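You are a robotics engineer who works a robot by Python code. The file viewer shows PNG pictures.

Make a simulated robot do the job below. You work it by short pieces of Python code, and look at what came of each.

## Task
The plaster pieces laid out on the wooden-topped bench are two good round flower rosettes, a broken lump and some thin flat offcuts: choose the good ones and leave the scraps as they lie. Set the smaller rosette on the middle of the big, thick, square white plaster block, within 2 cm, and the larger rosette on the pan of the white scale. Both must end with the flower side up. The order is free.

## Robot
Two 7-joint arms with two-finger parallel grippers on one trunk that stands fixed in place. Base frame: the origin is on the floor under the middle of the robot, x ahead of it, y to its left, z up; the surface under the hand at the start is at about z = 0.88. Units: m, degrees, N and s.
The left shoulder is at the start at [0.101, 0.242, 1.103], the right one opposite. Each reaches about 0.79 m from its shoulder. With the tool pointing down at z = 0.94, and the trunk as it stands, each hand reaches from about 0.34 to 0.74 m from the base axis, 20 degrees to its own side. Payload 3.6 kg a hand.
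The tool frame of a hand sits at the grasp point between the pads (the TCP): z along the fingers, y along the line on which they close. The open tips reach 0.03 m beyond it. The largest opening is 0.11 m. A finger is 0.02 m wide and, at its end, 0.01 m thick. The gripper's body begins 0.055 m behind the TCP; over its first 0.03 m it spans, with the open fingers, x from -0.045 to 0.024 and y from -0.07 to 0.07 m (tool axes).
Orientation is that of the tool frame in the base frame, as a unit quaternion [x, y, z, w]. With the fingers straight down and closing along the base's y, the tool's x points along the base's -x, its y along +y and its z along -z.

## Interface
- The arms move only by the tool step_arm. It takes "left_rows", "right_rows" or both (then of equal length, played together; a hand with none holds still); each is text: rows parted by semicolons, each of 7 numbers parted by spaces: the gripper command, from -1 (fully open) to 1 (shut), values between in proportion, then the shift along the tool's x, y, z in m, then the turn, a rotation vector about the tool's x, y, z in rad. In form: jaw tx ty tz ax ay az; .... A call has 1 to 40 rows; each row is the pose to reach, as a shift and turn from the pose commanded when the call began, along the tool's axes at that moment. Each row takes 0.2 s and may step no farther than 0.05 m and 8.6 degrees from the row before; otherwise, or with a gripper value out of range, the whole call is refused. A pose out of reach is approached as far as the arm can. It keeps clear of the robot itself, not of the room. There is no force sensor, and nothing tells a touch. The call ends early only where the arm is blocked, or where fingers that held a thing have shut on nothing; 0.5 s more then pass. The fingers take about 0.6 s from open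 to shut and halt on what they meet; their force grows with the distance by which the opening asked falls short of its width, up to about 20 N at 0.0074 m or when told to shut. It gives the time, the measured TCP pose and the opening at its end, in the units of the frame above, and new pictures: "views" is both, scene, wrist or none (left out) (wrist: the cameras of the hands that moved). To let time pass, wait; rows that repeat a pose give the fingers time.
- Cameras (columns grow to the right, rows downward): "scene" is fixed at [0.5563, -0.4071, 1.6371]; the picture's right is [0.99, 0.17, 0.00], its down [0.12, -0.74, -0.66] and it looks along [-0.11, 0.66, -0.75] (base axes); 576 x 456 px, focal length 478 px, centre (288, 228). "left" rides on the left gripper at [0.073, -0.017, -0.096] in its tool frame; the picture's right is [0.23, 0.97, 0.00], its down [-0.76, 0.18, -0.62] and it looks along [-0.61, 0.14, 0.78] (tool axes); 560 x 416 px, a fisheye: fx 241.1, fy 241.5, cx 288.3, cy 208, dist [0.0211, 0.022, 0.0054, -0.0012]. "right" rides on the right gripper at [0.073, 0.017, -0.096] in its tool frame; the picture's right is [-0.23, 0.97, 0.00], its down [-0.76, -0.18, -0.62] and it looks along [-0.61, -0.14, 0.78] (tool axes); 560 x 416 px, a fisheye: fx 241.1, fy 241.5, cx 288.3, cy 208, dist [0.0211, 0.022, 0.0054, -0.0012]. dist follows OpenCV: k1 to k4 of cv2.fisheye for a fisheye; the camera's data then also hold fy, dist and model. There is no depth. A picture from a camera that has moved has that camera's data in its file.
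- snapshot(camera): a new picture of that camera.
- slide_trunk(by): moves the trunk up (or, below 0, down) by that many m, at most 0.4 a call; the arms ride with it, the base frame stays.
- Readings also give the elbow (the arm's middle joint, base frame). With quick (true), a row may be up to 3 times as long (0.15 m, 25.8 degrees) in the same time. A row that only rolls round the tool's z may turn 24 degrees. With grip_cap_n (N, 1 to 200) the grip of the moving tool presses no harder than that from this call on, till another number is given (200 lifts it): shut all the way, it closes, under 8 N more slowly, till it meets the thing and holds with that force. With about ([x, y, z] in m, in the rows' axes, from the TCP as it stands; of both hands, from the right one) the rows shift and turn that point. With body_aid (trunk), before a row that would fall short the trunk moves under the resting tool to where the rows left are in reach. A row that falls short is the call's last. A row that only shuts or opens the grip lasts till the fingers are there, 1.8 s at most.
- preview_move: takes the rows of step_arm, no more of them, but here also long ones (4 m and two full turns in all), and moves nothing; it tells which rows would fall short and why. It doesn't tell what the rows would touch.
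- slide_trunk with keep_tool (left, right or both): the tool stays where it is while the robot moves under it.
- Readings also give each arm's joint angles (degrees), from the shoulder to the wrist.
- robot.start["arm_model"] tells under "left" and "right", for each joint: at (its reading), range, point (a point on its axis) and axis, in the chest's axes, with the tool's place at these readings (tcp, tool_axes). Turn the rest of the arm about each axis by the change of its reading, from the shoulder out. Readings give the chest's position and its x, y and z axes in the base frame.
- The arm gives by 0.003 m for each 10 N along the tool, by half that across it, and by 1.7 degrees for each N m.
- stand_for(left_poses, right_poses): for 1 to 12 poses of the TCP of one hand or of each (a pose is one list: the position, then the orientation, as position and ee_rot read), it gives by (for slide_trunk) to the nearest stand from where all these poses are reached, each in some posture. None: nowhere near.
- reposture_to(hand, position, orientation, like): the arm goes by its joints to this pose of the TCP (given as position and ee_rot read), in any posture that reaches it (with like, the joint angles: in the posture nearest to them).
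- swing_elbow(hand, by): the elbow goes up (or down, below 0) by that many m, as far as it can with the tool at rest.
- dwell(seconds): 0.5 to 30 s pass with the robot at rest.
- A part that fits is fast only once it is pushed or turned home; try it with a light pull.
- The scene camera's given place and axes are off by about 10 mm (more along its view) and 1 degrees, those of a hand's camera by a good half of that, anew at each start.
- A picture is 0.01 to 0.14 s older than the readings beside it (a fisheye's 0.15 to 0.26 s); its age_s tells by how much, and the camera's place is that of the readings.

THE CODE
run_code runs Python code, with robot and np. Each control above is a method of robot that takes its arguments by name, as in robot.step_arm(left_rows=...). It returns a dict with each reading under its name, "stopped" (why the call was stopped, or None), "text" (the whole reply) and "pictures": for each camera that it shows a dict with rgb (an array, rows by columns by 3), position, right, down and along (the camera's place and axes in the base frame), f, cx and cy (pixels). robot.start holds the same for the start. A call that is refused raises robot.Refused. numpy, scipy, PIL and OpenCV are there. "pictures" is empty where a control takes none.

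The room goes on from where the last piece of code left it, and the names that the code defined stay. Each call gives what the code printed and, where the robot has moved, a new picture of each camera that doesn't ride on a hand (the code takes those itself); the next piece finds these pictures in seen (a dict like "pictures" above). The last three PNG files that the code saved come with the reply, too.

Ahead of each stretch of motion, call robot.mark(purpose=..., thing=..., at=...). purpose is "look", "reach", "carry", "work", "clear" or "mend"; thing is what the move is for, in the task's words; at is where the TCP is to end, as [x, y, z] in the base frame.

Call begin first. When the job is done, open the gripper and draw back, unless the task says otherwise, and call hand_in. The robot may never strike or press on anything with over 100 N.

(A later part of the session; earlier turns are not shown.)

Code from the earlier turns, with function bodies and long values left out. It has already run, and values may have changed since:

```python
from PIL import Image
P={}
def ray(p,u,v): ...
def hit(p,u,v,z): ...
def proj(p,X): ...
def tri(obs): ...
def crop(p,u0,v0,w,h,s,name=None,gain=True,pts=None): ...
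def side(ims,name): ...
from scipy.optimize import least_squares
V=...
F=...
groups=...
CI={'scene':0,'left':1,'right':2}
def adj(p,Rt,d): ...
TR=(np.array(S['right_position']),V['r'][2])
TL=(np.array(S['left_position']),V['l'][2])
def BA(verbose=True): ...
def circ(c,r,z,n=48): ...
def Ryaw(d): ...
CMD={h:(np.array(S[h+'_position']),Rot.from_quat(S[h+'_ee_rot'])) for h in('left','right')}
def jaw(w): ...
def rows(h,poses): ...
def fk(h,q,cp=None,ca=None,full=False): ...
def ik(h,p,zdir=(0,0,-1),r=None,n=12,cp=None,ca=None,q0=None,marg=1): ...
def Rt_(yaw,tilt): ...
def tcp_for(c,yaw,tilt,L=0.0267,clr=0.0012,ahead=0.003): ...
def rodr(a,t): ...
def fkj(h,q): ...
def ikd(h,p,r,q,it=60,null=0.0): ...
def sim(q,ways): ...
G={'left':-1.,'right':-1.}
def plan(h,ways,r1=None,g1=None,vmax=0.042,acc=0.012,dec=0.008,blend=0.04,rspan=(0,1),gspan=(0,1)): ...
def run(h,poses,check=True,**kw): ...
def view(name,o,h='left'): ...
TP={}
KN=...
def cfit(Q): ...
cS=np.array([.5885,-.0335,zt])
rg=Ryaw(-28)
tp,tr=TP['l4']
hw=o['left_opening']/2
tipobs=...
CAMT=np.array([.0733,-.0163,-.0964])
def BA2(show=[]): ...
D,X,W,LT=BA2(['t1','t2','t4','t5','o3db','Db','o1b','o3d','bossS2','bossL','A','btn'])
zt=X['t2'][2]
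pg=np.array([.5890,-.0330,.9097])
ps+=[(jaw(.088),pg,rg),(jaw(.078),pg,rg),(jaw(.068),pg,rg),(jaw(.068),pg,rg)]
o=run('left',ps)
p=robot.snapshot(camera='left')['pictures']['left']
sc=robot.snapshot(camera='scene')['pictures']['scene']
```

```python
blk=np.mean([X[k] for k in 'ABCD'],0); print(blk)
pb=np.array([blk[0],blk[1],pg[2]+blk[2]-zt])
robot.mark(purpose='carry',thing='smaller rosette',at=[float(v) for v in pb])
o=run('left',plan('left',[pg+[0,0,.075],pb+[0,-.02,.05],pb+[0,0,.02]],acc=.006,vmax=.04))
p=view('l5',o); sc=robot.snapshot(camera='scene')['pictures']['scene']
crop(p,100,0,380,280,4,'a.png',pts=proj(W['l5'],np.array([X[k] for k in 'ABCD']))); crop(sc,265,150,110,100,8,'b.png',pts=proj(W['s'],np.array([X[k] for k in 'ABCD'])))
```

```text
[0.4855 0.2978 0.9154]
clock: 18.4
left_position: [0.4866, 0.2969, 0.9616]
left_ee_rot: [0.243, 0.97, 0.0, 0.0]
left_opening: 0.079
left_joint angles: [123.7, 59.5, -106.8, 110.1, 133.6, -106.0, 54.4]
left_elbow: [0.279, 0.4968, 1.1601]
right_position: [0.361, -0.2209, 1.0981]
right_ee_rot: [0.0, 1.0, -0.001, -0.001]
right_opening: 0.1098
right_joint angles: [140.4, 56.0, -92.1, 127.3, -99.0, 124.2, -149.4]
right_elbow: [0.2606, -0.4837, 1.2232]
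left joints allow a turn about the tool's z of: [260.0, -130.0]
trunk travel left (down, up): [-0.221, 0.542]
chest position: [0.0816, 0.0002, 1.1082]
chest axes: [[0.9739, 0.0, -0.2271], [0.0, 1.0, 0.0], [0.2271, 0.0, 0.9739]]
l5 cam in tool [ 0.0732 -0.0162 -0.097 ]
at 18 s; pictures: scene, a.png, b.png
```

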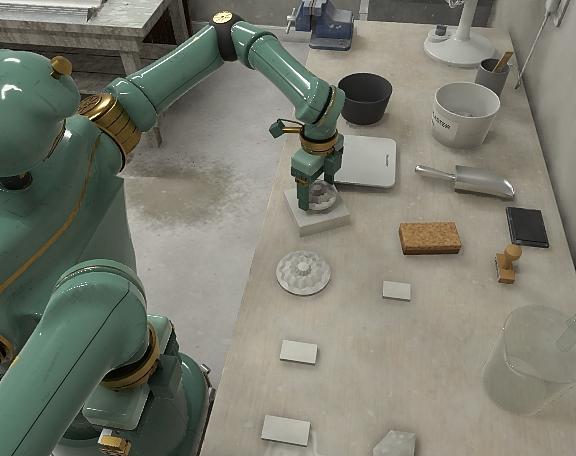

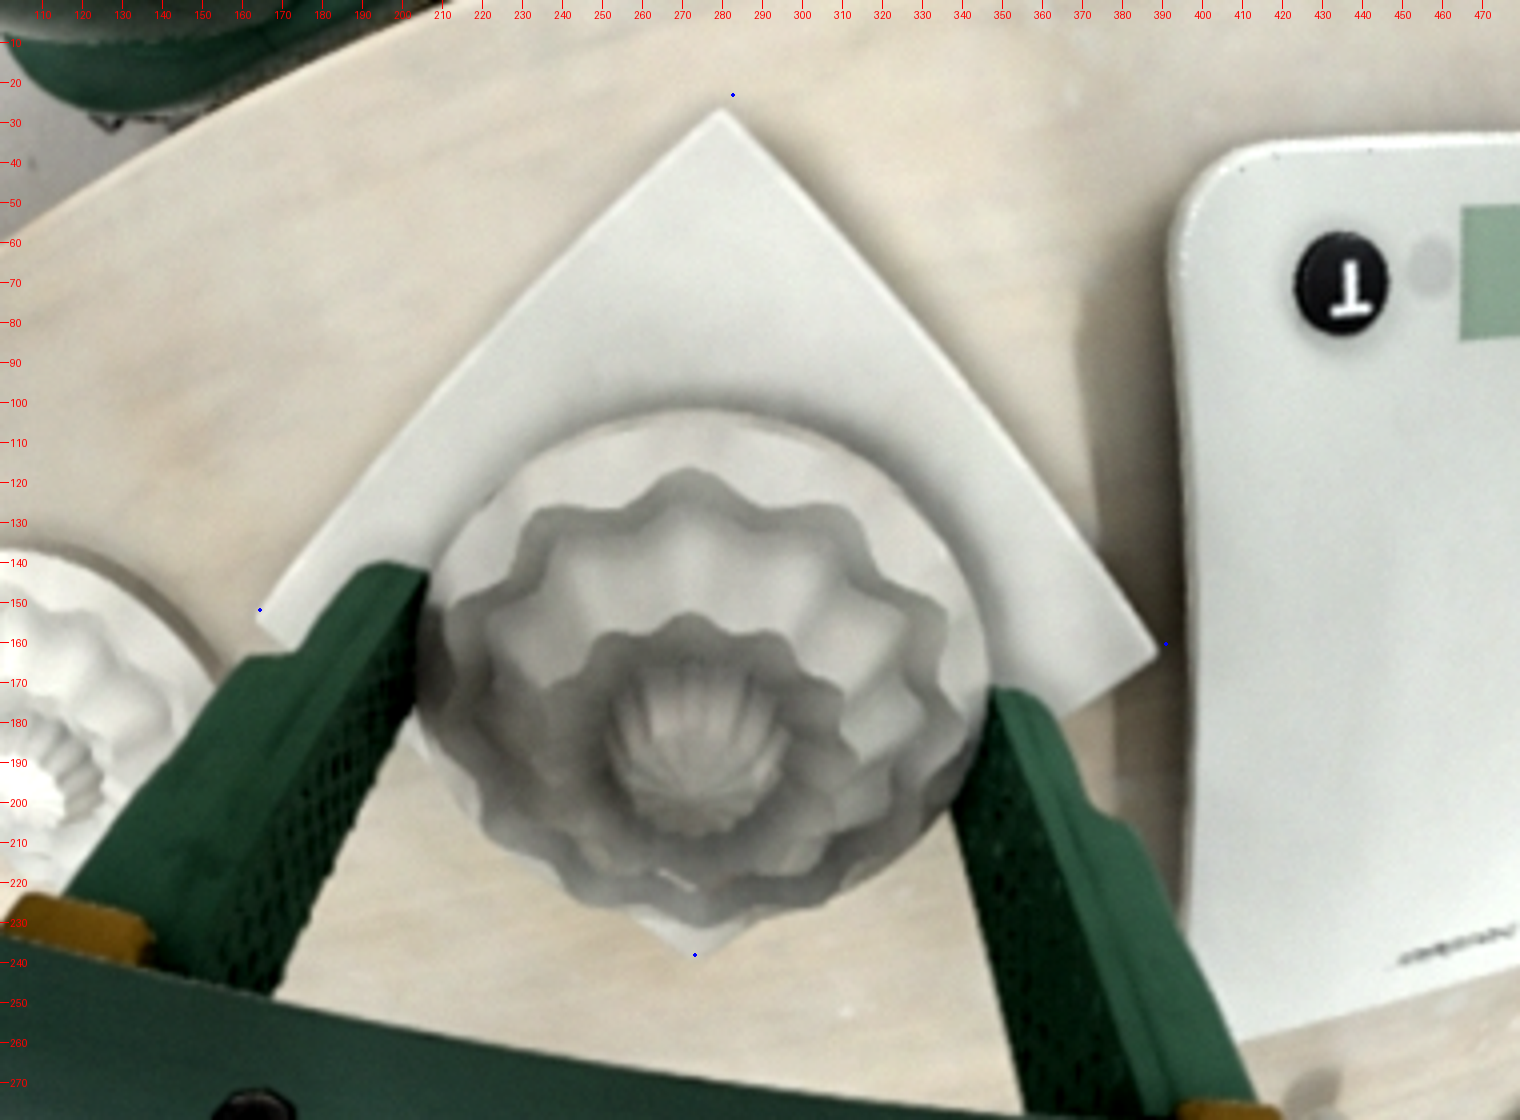

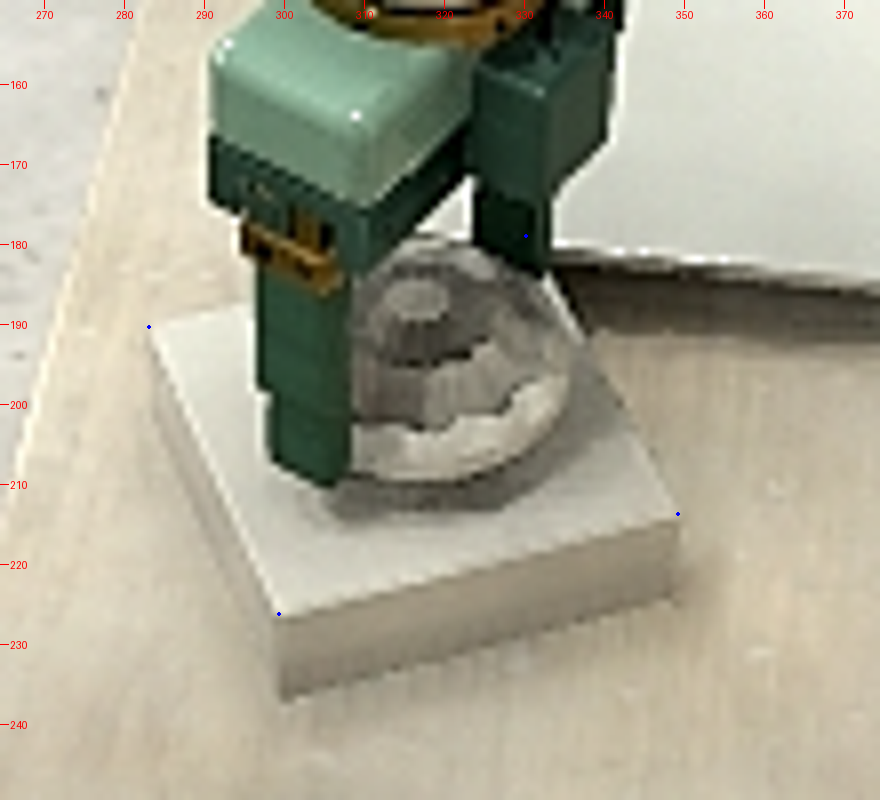

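```python
for k,uv in dict(A=(279.7,25.5),B=(389.3,162.3),D=(162.8,154),C=(272.5,239)).items(): F[k]['l5']=uv
D,X,W,LT=BA2(['A','B','C','D','t2','bossL','spot','logo']); zt=X['t2'][2]
blk=np.mean([X[k] for k in 'ABCD'],0)
pb=np.array([blk[0],blk[1],pg[2]+blk[2]-zt-.0003]); print(blk,pb)
assert abs(pb[2]-.9425)<.002
robot.mark(purpose='carry',thing='smaller rosette',at=[float(v) for v in pb])
ps=plan('left',[pb],dec=0.003)
ps+=[(G['left'],pb,rg),(jaw(.085),pb,rg),(jaw(.10),pb,rg)]
o=run('left',ps)
p=view('l6',o); sc=robot.snapshot(camera='scene')['pictures']['scene']
crop(p,20,0,460,280,3,'a.png',pts=proj(W['l6'],np.r_[np.array([X[k] for k in 'ABCD']),circ(X['bossL'],.052,zt+.006)])); crop(sc,265,150,110,150,6,'b.png',pts=proj(W['s'],circ(X['bossL'],.052,zt+.006)))
```

```text
cost 30.77497218760908 L [0.0267 0.0095] touch z 0.9085420177683082 +- 0.0009136490447828828
[[ 0.0032  0.0087 -0.007  -0.0108  0.0187 -0.0005]
 [-0.0062  0.0079  0.0053 -0.0048  0.0014 -0.0061]
 [ 0.0012  0.0032 -0.0014  0.0045 -0.0105 -0.0016]]
{'l': array([ 0.    , -0.0003, -0.    ,  0.0002,  0.0006, -0.0006]), 'r': array([ 0.    ,  0.0001, -0.    ,  0.0003, -0.0006, -0.0001]), 'l1': array([ 0.0002, -0.0002,  0.    ,  0.0003,  0.0001,  0.0015]), 'l2': array([ 0.0004,  0.0006,  0.0001, -0.0006,  0.0005, -0.0006]), 'l3': array([ 0.,  0., -0., -0.,  0., -0.]), 'l4': array([ 0.0007, -0.0007, -0.001 , -0.0002,  0.    ,  0.0005]), 'l5': array([ 0.0007,  0.0005,  0.0001, -0.0007,  0.0005,  0.0004])}
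A [0.4131 0.3205 0.9152] {'s': 0.1, 'l': 0.4, 'r': 0.1, 'l5': 0.2}
B [0.5091 0.3705 0.9152] {'s': 0.7, 'l': 0.1, 'r': 0.8, 'l5': 0.1}
C [0.5582 0.2735 0.9153] {'s': 0.1, 'l': 0.6, 'r': 0.2, 'l1': 0.0, 'l5': 0.3}
D [0.4629 0.2244 0.9153] {'s': 0.3, 'l': 0.4, 'r': 0.2, 'l5': 0.2}
t2 [ 0.6248 -0.111   0.8819] {'s': 0.3, 'r': 0.2, 'l': 0.1, 'l2': 0.2, 'l4': 0.0}
bossL [0.483  0.1355 0.9054] {'s': 0.0, 'r': 0.0, 'l': 0.0}
spot [0.5269 0.5153 0.9003] {'s': 0.1, 'l': 0.1}
logo [0.6285 0.469  0.9003] {'s': 0.1, 'l': 0.1, 'r': 0.1}
[0.4858 0.2972 0.9153] [0.4858 0.2972 0.9428]
clock: 20.4
left_position: [0.4859, 0.2967, 0.9456]
left_ee_rot: [0.243, 0.97, 0.0, 0.0]
left_opening: 0.1001
left_joint angles: [121.1, 59.7, -106.8, 110.8, 130.4, -103.6, 53.8]
left_elbow: [0.2779, 0.4996, 1.1508]
right_position: [0.3596, -0.2206, 1.0987]
right_ee_rot: [0.0, 1.0, -0.001, -0.001]
right_opening: 0.1098
right_joint angles: [140.4, 56.0, -92.1, 127.3, -99.0, 124.2, -149.4]
right_elbow: [0.2606, -0.4837, 1.2232]
left joints allow a turn about the tool's z of: [260.0, -130.0]
trunk travel left (down, up): [-0.221, 0.542]
chest position: [0.0811, -0.0001, 1.1083]
chest axes: [[0.974, 0.0001, -0.2266], [0.0, 1.0, 0.0002], [0.2266, -0.0002, 0.974]]
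l6 cam in tool [ 0.072  -0.0169 -0.0948]
at 20 s; pictures: scene, a.png, b.png
```

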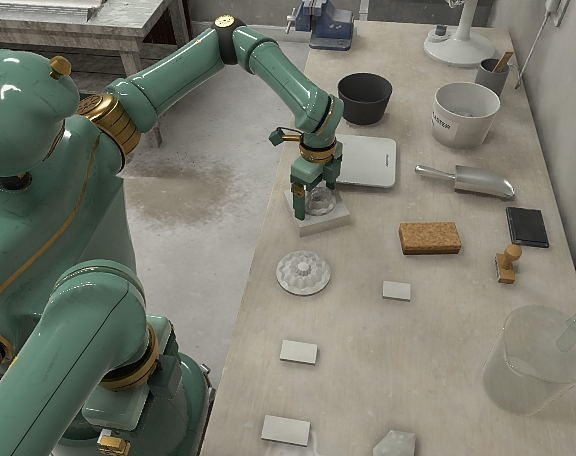

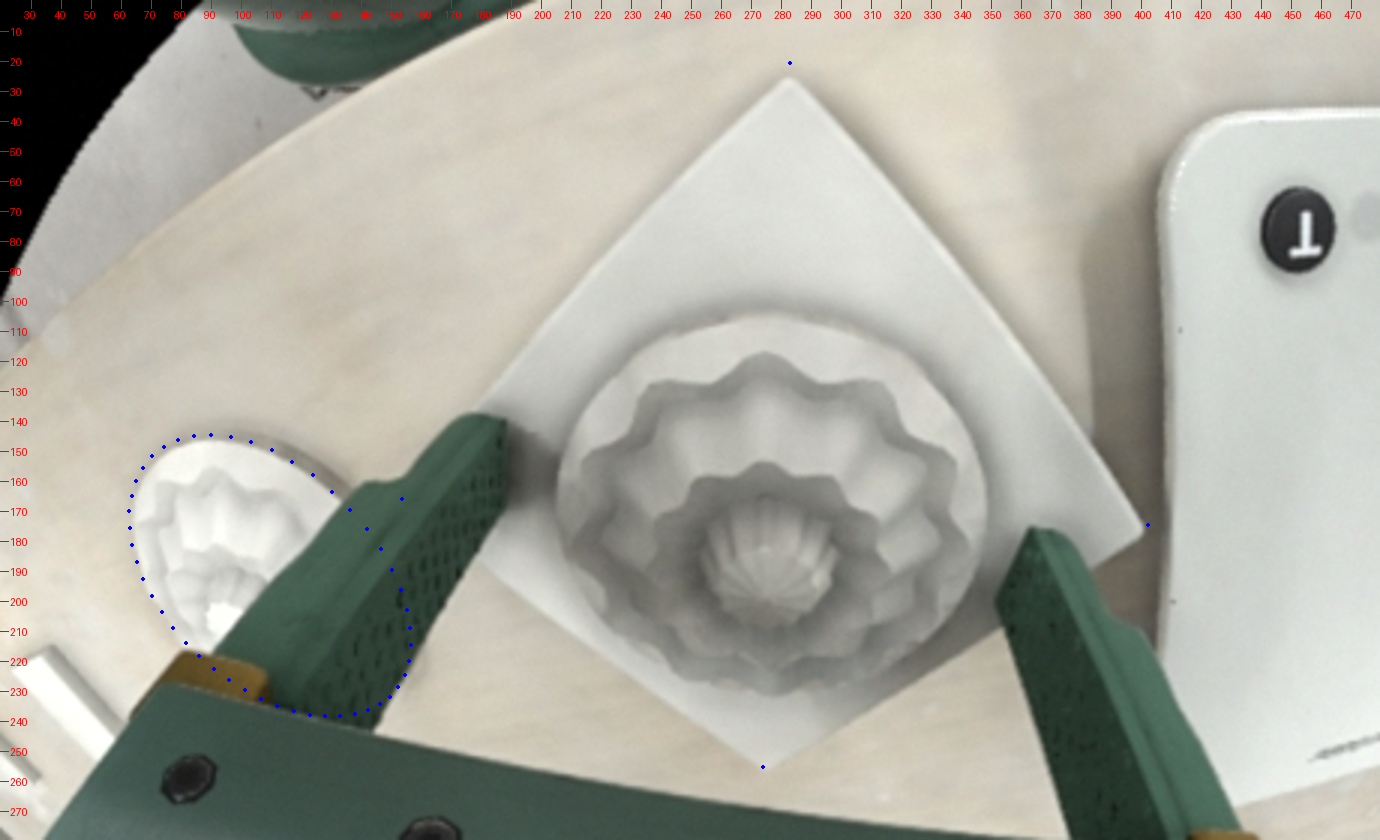

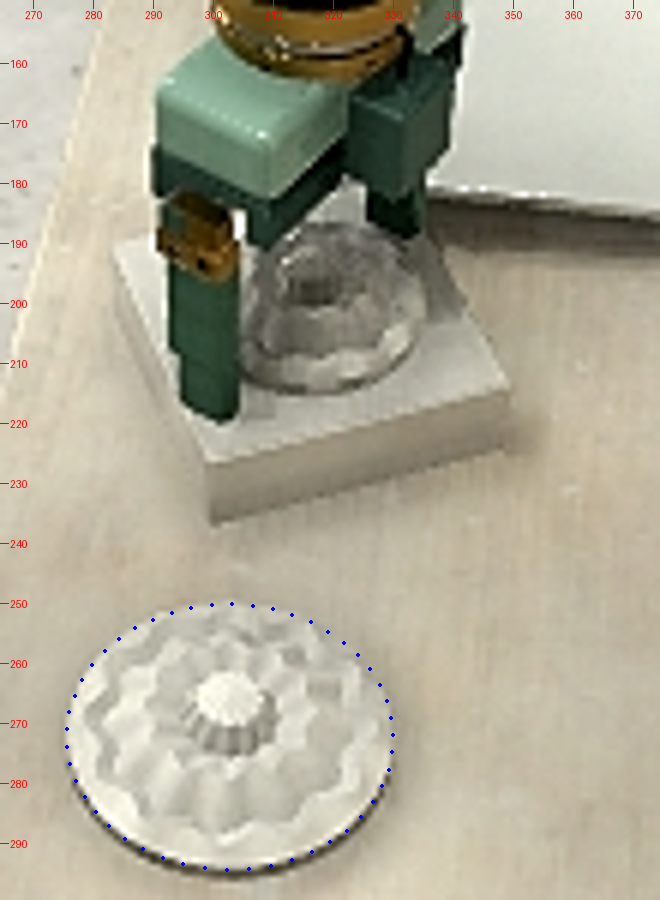

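```python
cL=X['bossL'].copy(); pg=np.array([cL[0],cL[1],.9097])
robot.mark(purpose='reach',thing='larger rosette',at=[float(v) for v in pg])
o=run('left',plan('left',[pb+[0,0,.075],[cL[0],cL[1],1.005],[cL[0],cL[1],.927]],g1=-1,gspan=(.05,.4),blend=.035))
p=view('l7',o); sc=robot.snapshot(camera='scene')['pictures']['scene']
crop(p,130,40,300,230,5,'a.png',pts=proj(W['l7'],np.r_[[cL],circ(cL,.052,zt+.006)])); crop(sc,255,170,110,135,6,'b.png',pts=proj(W['s'],circ(cL,.052,zt+.006)))
```

```text
clock: 23.1
left_position: [0.4837, 0.1357, 0.9266]
left_ee_rot: [0.243, 0.97, 0.0, 0.0]
left_opening: 0.1098
left_joint angles: [119.7, 34.3, -107.8, 109.2, 128.1, -93.0, 71.3]
left_elbow: [0.3678, 0.3932, 1.1705]
right_position: [0.3601, -0.2204, 1.0987]
right_ee_rot: [0.0, 1.0, -0.001, -0.001]
right_opening: 0.1098
right_joint angles: [140.5, 56.0, -92.0, 127.3, -98.9, 124.3, -149.5]
right_elbow: [0.2599, -0.4843, 1.2238]
left joints allow a turn about the tool's z of: [280.0, -130.0]
trunk travel left (down, up): [-0.221, 0.542]
chest position: [0.0814, 0.0008, 1.1076]
chest axes: [[0.9737, 0.0, -0.2279], [0.0, 1.0, 0.0], [0.2279, 0.0, 0.9737]]
l7 cam in tool [ 0.0732 -0.0169 -0.0961]
at 23 s; pictures: scene, a.png, b.png
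```

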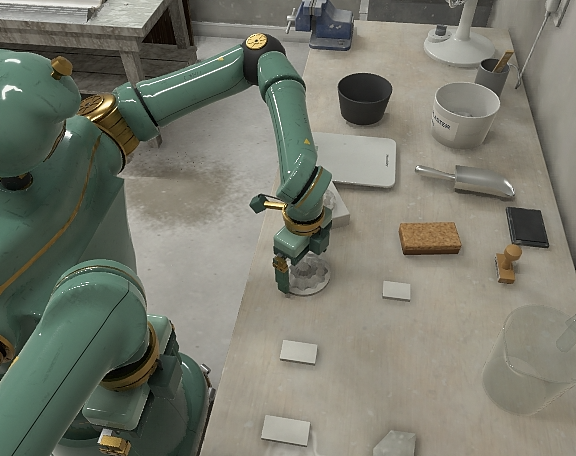

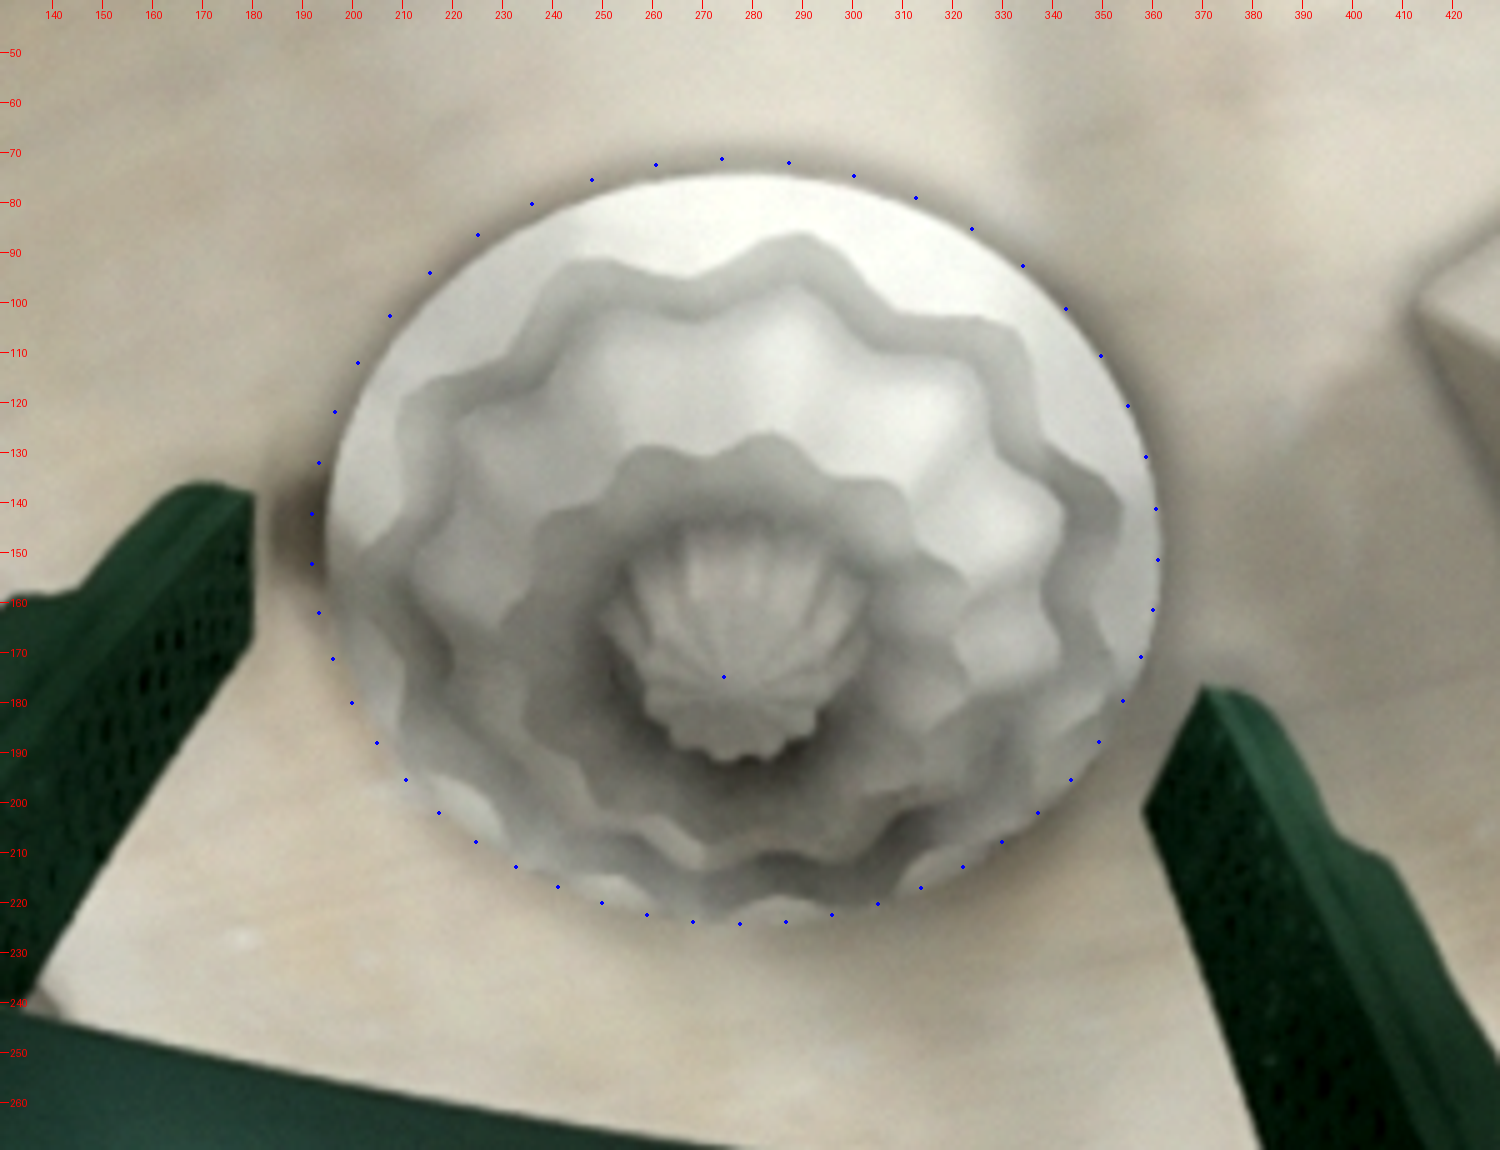

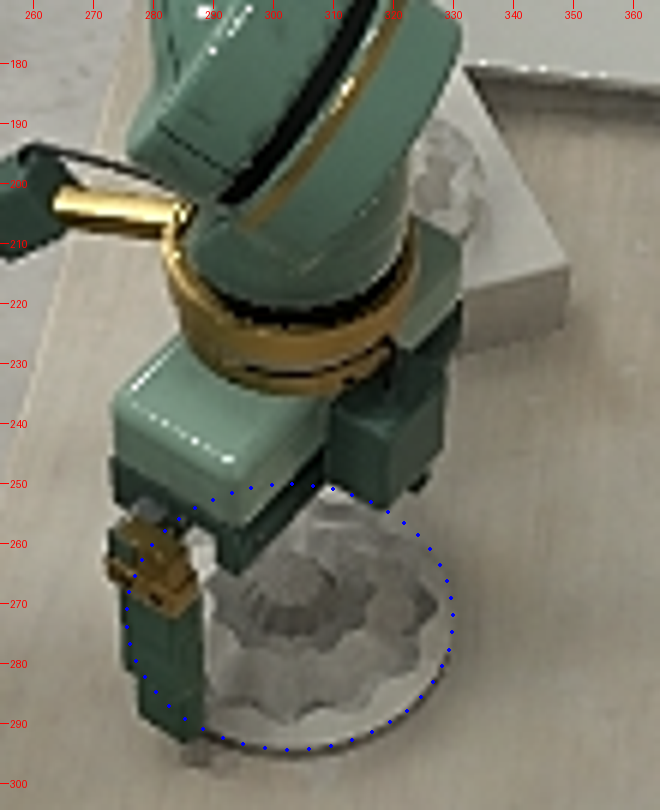

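```python
Q=np.array([hit(W['l7'],*uv,zt+.006) for uv in[(194.7,146),(199,122),(212,101),(236,83.3),(277,74.2),(312,80.2),(342,101.3),(358,129),(361.6,151),(355,180),(338,202.5),(287,224.3),(250,220),(218,202)]])
c,e=cfit(Q); tr=TP['l7'][1]; t0=V['l7'][0]['position']-tr@CAMT
off=np.array([c[0],c[1],t0[2]])-t0; print(c,e,t0,off,tr.T@off,tr[:,2])
assert np.linalg.norm(off)<.003
pg=np.array([*(CMD['left'][0]+off)[:2],.9096])
robot.mark(purpose='reach',thing='larger rosette',at=[float(v) for v in pg])
o=run('left',plan('left',[pg],dec=0.004))
p=view('l8',o); sc=robot.snapshot(camera='scene')['pictures']['scene']
crop(p,130,50,300,230,5,'a.png'); crop(sc,255,220,90,85,8,'b.png')
```

```text
[0.484  0.1362 0.0515] 0.00044264283113149006 [0.4835 0.1351 0.9263] [0.0005 0.001  0.    ] [0.0001 0.0011 0.    ] [-0.0008  0.0031 -1.    ]
clock: 24.2
left_position: [0.4835, 0.136, 0.9101]
left_ee_rot: [0.244, 0.97, 0.0, 0.0]
left_opening: 0.1097
left_joint angles: [117.5, 34.3, -108.4, 109.2, 125.2, -91.5, 71.0]
left_elbow: [0.3667, 0.3953, 1.1614]
right_position: [0.3597, -0.2203, 1.0989]
right_ee_rot: [0.0, 1.0, -0.001, -0.001]
right_opening: 0.1098
right_joint angles: [140.5, 56.0, -92.0, 127.3, -98.9, 124.3, -149.5]
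right_elbow: [0.2599, -0.4843, 1.2238]
left joints allow a turn about the tool's z of: [280.0, -130.0]
trunk travel left (down, up): [-0.221, 0.542]
chest position: [0.0809, 0.0008, 1.1077]
chest axes: [[0.9738, 0.0001, -0.2273], [-0.0001, 1.0, 0.0], [0.2273, 0.0, 0.9738]]
l8 cam in tool [ 0.0738 -0.0151 -0.0962]
at 24 s; pictures: scene, a.png, b.png
```

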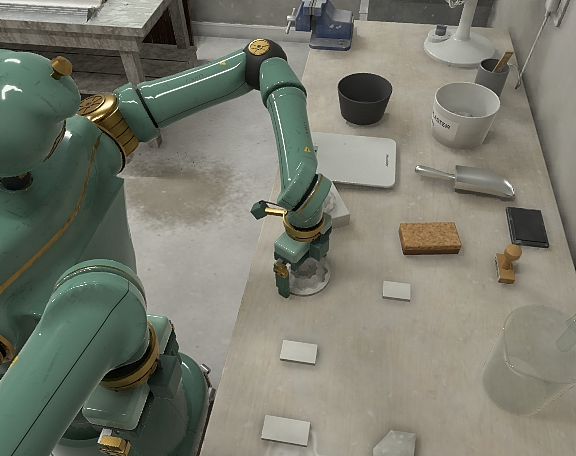

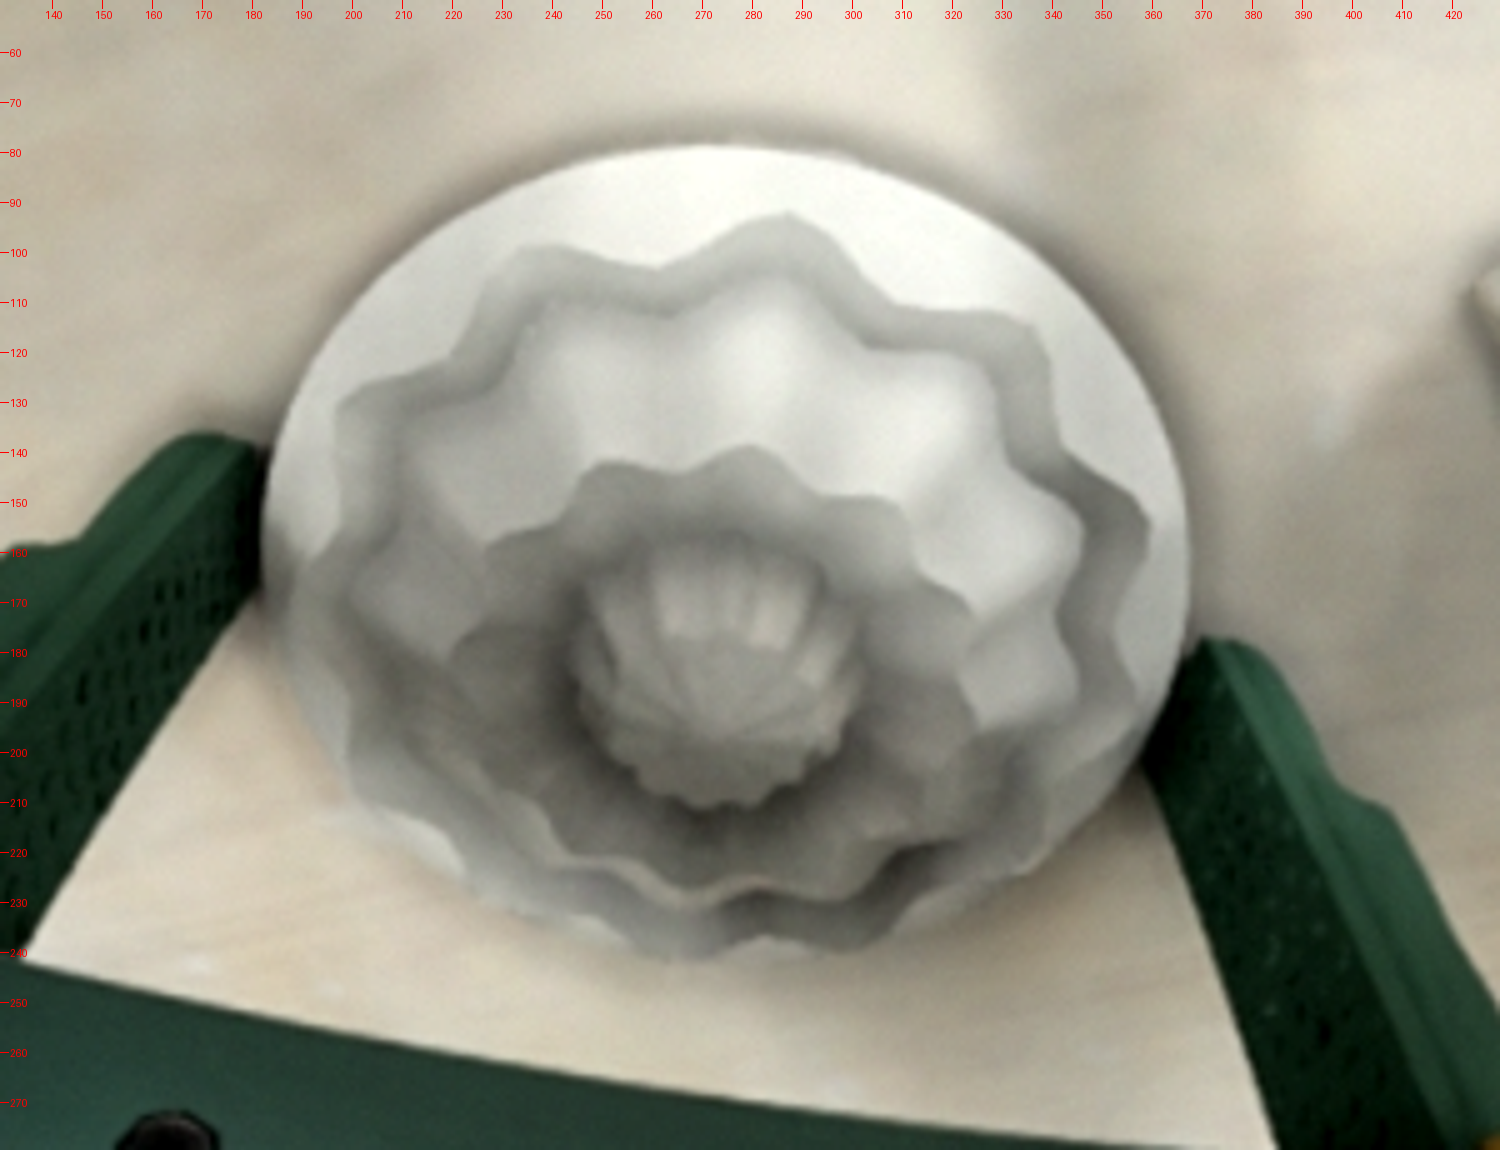

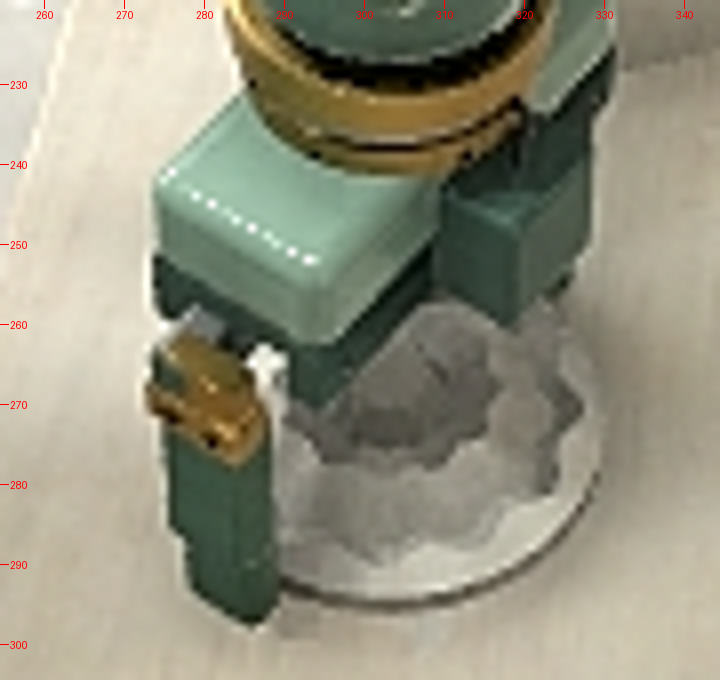

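```python
o=run('left',[(jaw(.100),pg,rg),(jaw(.09),pg,rg)])
p=robot.snapshot(camera='left')['pictures']['left']; pgrip=p
crop(p,130,50,300,230,4,'a.png')
print([hit(W['l'],*uv,X['spot'][2]) for uv in [(266,116),(382,144),(331,249),(244,234),(341,158),(301,148)]])
print(tri([(W['l5'],464.6,84.3),(W['l'],301,148.3),(W['s'],314.7,161.5)]),tri([(W['l5'],464.8,51),(W['l'],305,133.3),(W['s'],304.3,161)]),X['spot'])
```

```text
clock: 25.2
left_position: [0.4839, 0.1358, 0.9101]
left_ee_rot: [0.243, 0.97, 0.0, 0.0]
left_opening: 0.103
left_joint angles: [117.6, 34.3, -108.4, 109.2, 125.3, -91.5, 71.1]
left_elbow: [0.3667, 0.3953, 1.1614]
right_position: [0.3594, -0.2209, 1.0996]
right_ee_rot: [0.0, 1.0, -0.001, -0.001]
right_opening: 0.1098
right_joint angles: [140.5, 56.0, -92.0, 127.3, -98.9, 124.3, -149.5]
right_elbow: [0.2599, -0.4843, 1.2238]
left joints allow a turn about the tool's z of: [280.0, -130.0]
trunk travel left (down, up): [-0.221, 0.542]
chest position: [0.0815, 0.0008, 1.1076]
chest axes: [[0.9737, 0.0, -0.2279], [0.0, 1.0, 0.0], [0.2279, 0.0, 0.9737]]
[array([0.4306, 0.3832, 0.9003]), array([0.4277, 0.5492, 0.9003]), array([0.65  , 0.5498, 0.9003]), array([0.6478, 0.383 , 0.9003]), array([0.4654, 0.4986, 0.9003]), array([0.4648, 0.439 , 0.9003])]
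(array([0.4658, 0.439 , 0.9004]), [np.float64(0.0008209459655243868), np.float64(0.0006290331311055645), np.float64(0.0007327016658242227)]) (array([0.4424, 0.4383, 0.9003]), [np.float64(0.0006485090682300786), np.float64(0.0002765926860347535), np.float64(0.0005489646757605638)]) [0.5269 0.5153 0.9003]
at 25 s; pictures: scene, a.png
```

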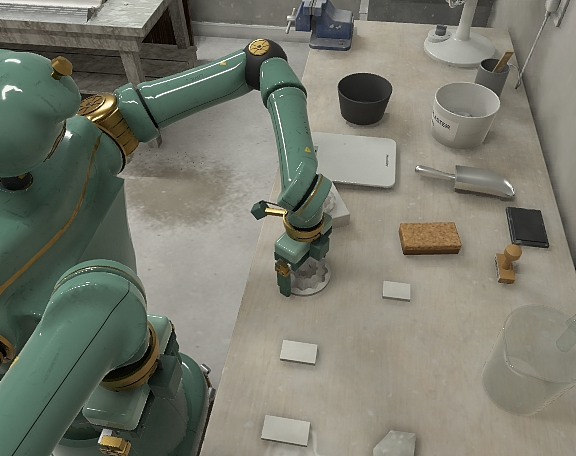

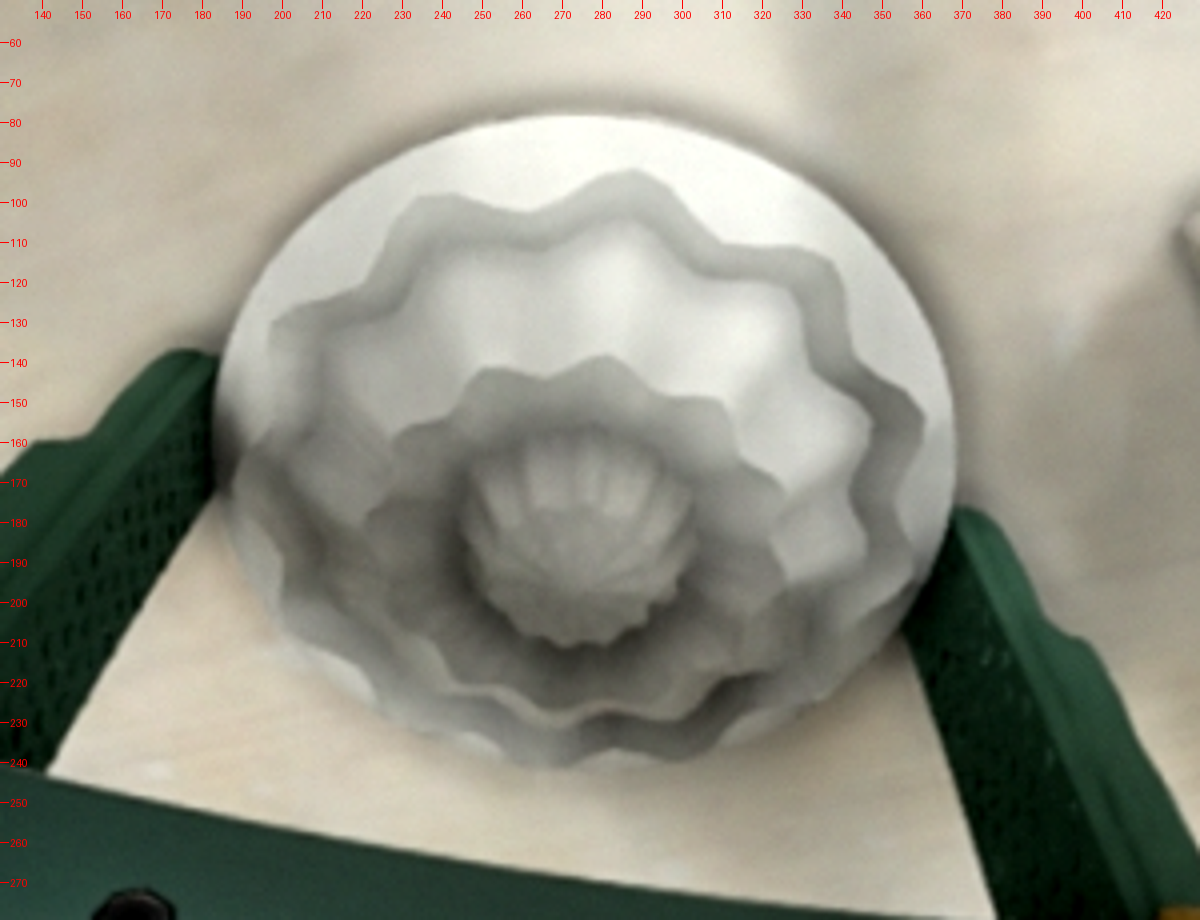

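```python
pc=np.array([.555,.466,pg[2]+.9003-zt-.0003])
robot.mark(purpose='carry',thing='larger rosette',at=[float(v) for v in pc])
o=run('left',plan('left',[[pg[0],pg[1],1.005],[pc[0],pc[1],1.0],pc+[0,0,.014]],acc=.006,vmax=.038))
p=view('l9',o); sc=robot.snapshot(camera='scene')['pictures']['scene']
crop(p,100,0,380,280,4,'a.png',pts=proj(W['l9'],np.array([X['btn'],X['spot'],[.4658,.439,.9003],[.4654,.4986,.9003]]))); crop(sc,275,110,135,130,6,'b.png')
```

```text
clock: 29.3
left_position: [0.5544, 0.4662, 0.9417]
left_ee_rot: [0.243, 0.97, 0.0, -0.001]
left_opening: 0.103
left_joint angles: [114.8, 62.6, -102.2, 76.8, 130.6, -108.8, 20.4]
left_elbow: [0.2652, 0.5033, 1.1327]
right_position: [0.3594, -0.2207, 1.0997]
right_ee_rot: [0.0, 1.0, -0.001, -0.001]
right_opening: 0.1098
right_joint angles: [140.5, 56.0, -92.0, 127.3, -98.9, 124.4, -149.5]
right_elbow: [0.2599, -0.4843, 1.2238]
left joints allow a turn about the tool's z of: [200.0, -160.0]
trunk travel left (down, up): [-0.221, 0.542]
chest position: [0.0814, 0.0009, 1.1076]
chest axes: [[0.9737, 0.0, -0.2279], [0.0, 1.0, -0.0001], [0.2279, 0.0001, 0.9737]]
l9 cam in tool [ 0.072  -0.0164 -0.0947]
at 29 s; pictures: scene, a.png, b.png
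```

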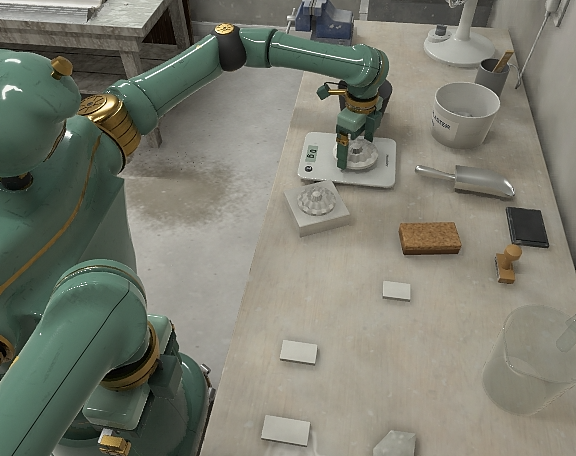

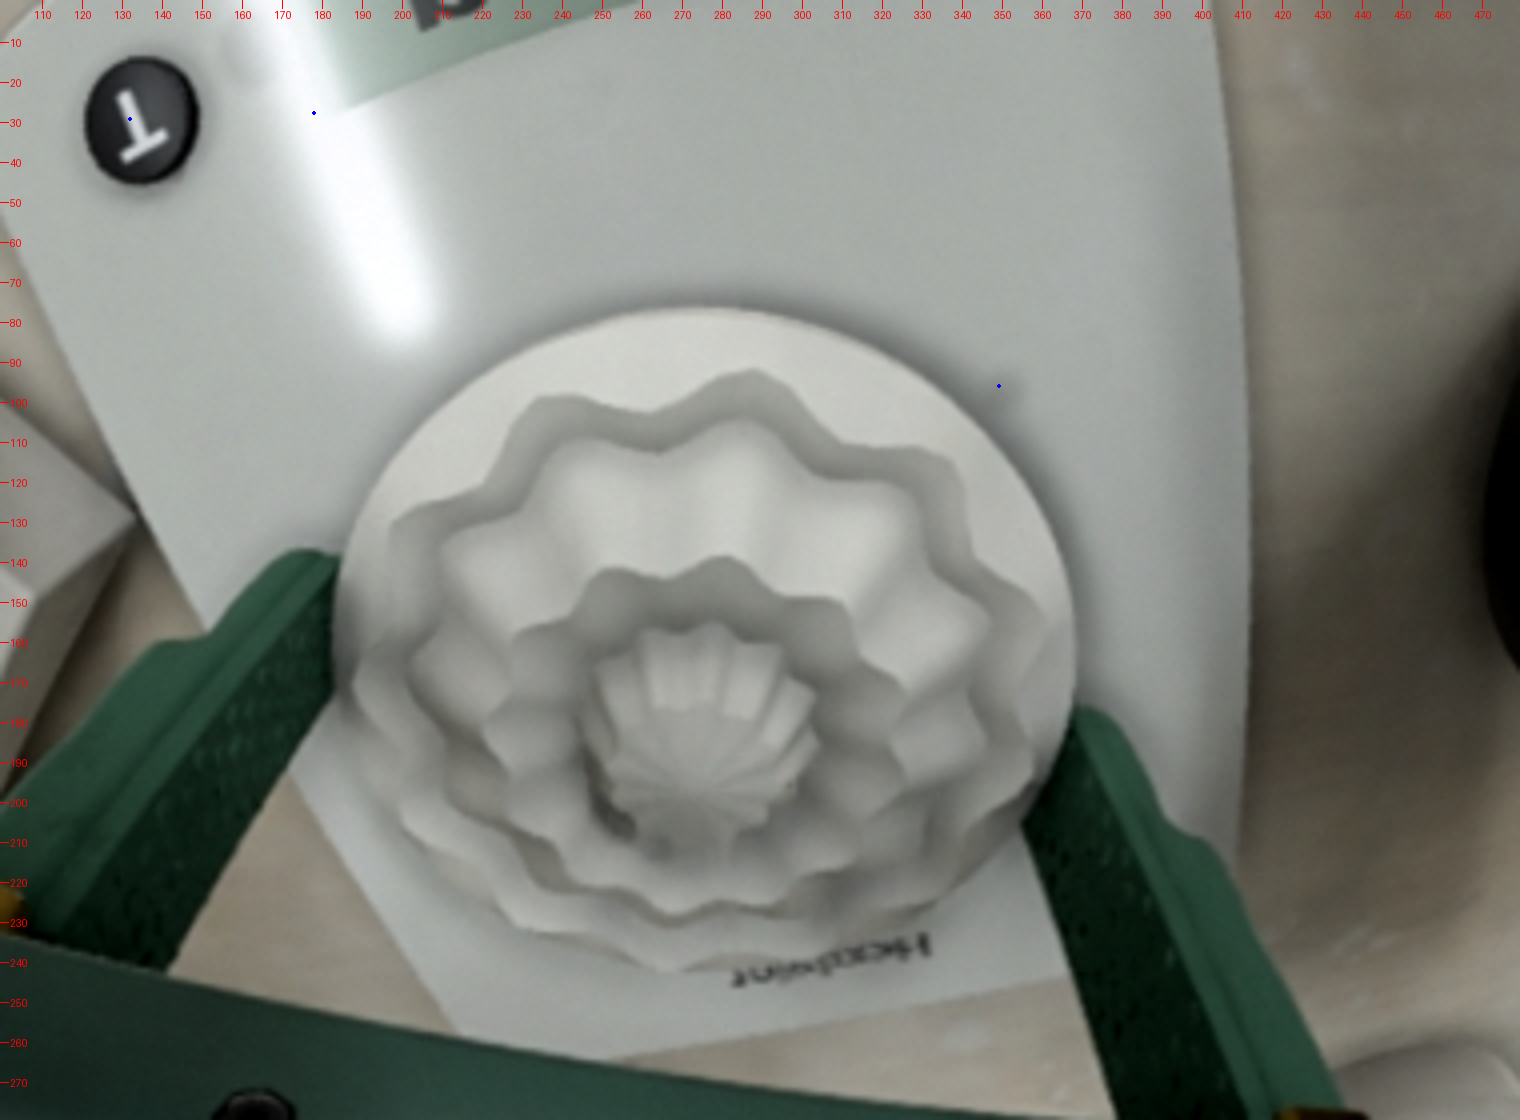

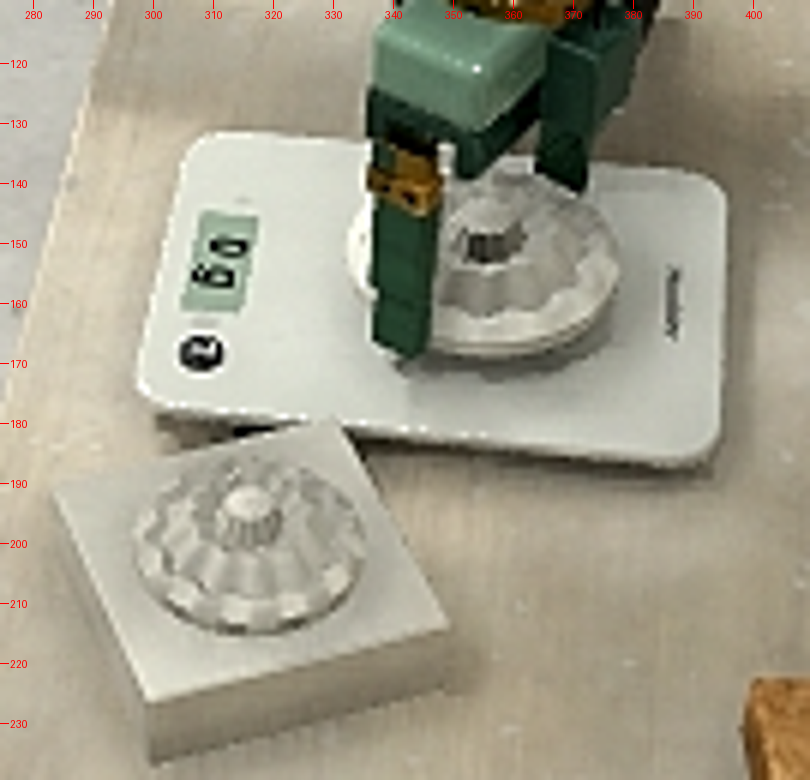

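```python
ps=plan('left',[pc],dec=0.003)
ps+=[(G['left'],pc,rg),(-1,pc,rg)]
o=run('left',ps)
p=robot.snapshot(camera='left')['pictures']['left']; sc=robot.snapshot(camera='scene')['pictures']['scene']
crop(p,100,0,380,280,3,'a.png'); crop(sc,275,110,135,130,6,'b.png')
```

```text
clock: 30.7
left_position: [0.5551, 0.466, 0.9282]
left_ee_rot: [0.243, 0.97, 0.0, -0.001]
left_opening: 0.1099
left_joint angles: [115.1, 62.7, -104.9, 77.2, 129.5, -105.4, 18.8]
left_elbow: [0.2667, 0.5061, 1.1291]
right_position: [0.3593, -0.2207, 1.0997]
right_ee_rot: [0.0, 1.0, -0.001, -0.001]
right_opening: 0.1098
right_joint angles: [140.6, 56.0, -92.0, 127.2, -98.9, 124.4, -149.5]
right_elbow: [0.2599, -0.4843, 1.2238]
left joints allow a turn about the tool's z of: [200.0, -160.0]
trunk travel left (down, up): [-0.221, 0.542]
chest position: [0.0826, 0.0004, 1.1066]
chest axes: [[0.9736, 0.0, -0.2284], [0.0, 1.0, -0.0001], [0.2284, 0.0001, 0.9736]]
at 31 s; pictures: scene, a.png, b.png
```

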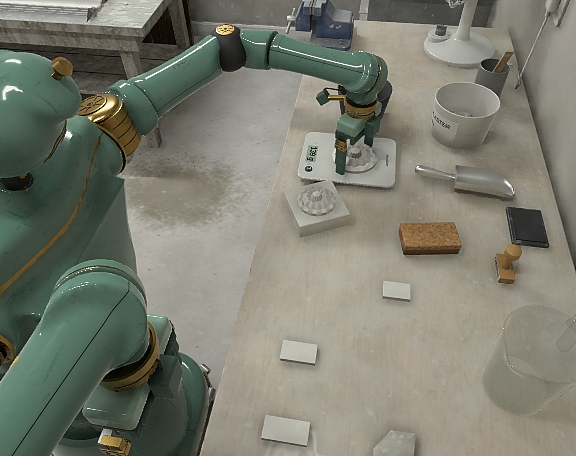

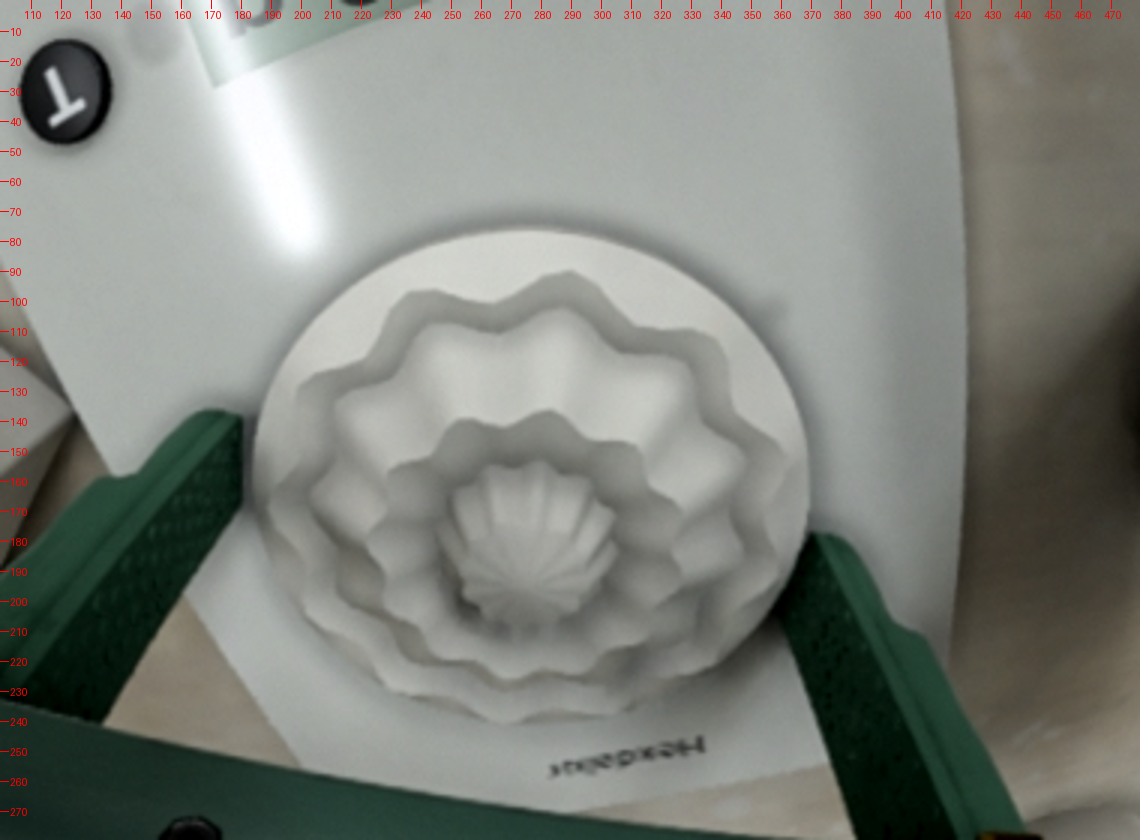

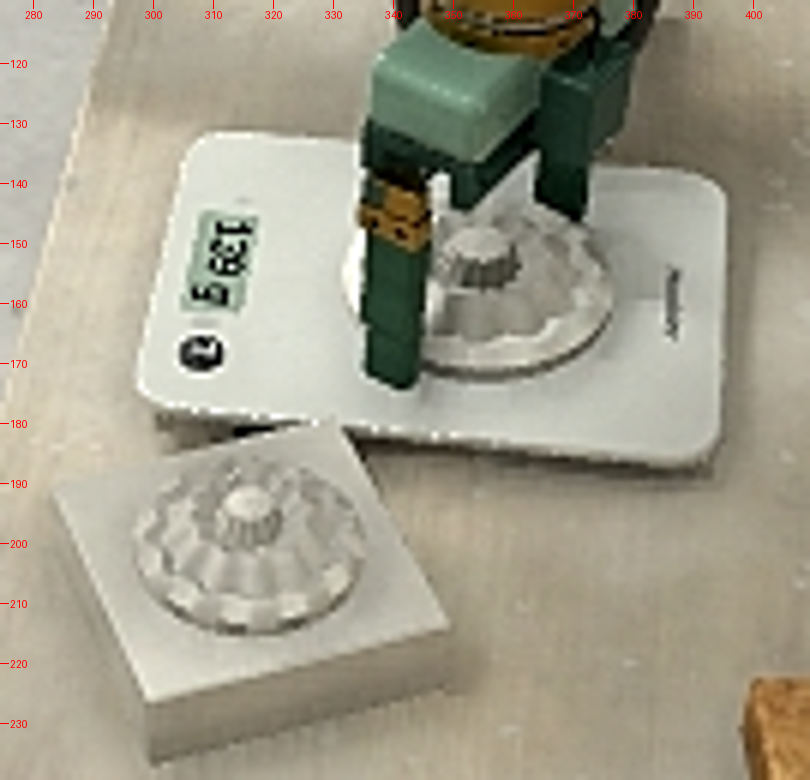

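```python
pe=[.49,.46,1.06]
robot.mark(purpose='clear',thing='larger rosette',at=pe)
o=run('left',plan('left',[pc+[0,0,.08],pe],acc=.006,blend=.035))
p=view('l10',o); sc=robot.snapshot(camera='scene')['pictures']['scene']
crop(p,60,0,420,280,3,'a.png',gain=False); crop(sc,275,110,135,130,6,'b.png',pts=proj(W['s'],np.array([blk+[0,0,.0243],[.555,.466,.9003+.0235]])))
d=np.abs(sc['rgb'].astype(int)-P['scene']['rgb']).clip(0,80)*3
side([Image.fromarray(P['scene']['rgb']),Image.fromarray(d.astype(np.uint8))],'c.png')
print('small off centre',hit(W['s'],316,193.3,blk[2]+.0243)[:2]-blk[:2])
```

```text
clock: 33.1
left_position: [0.4894, 0.4605, 1.0605]
left_ee_rot: [0.243, 0.97, 0.0, 0.0]
left_opening: 0.1099
left_joint angles: [136.8, 69.7, -106.8, 89.2, 150.1, -132.8, 40.1]
left_elbow: [0.2196, 0.5247, 1.1701]
right_position: [0.3592, -0.2207, 1.0997]
right_ee_rot: [0.0, 1.0, -0.001, -0.001]
right_opening: 0.1098
right_joint angles: [140.6, 56.0, -92.0, 127.2, -98.9, 124.4, -149.5]
right_elbow: [0.2599, -0.4843, 1.2238]
left joints allow a turn about the tool's z of: [230.0, -150.0]
trunk travel left (down, up): [-0.221, 0.542]
chest position: [0.0825, 0.0004, 1.1066]
chest axes: [[0.9736, 0.0, -0.2284], [0.0, 1.0, -0.0001], [0.2284, 0.0001, 0.9736]]
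l10 cam in tool [ 0.0724 -0.0165 -0.0942]
small off centre [0.0005 0.0004]
at 33 s; pictures: scene, a.png, b.png, c.png
```

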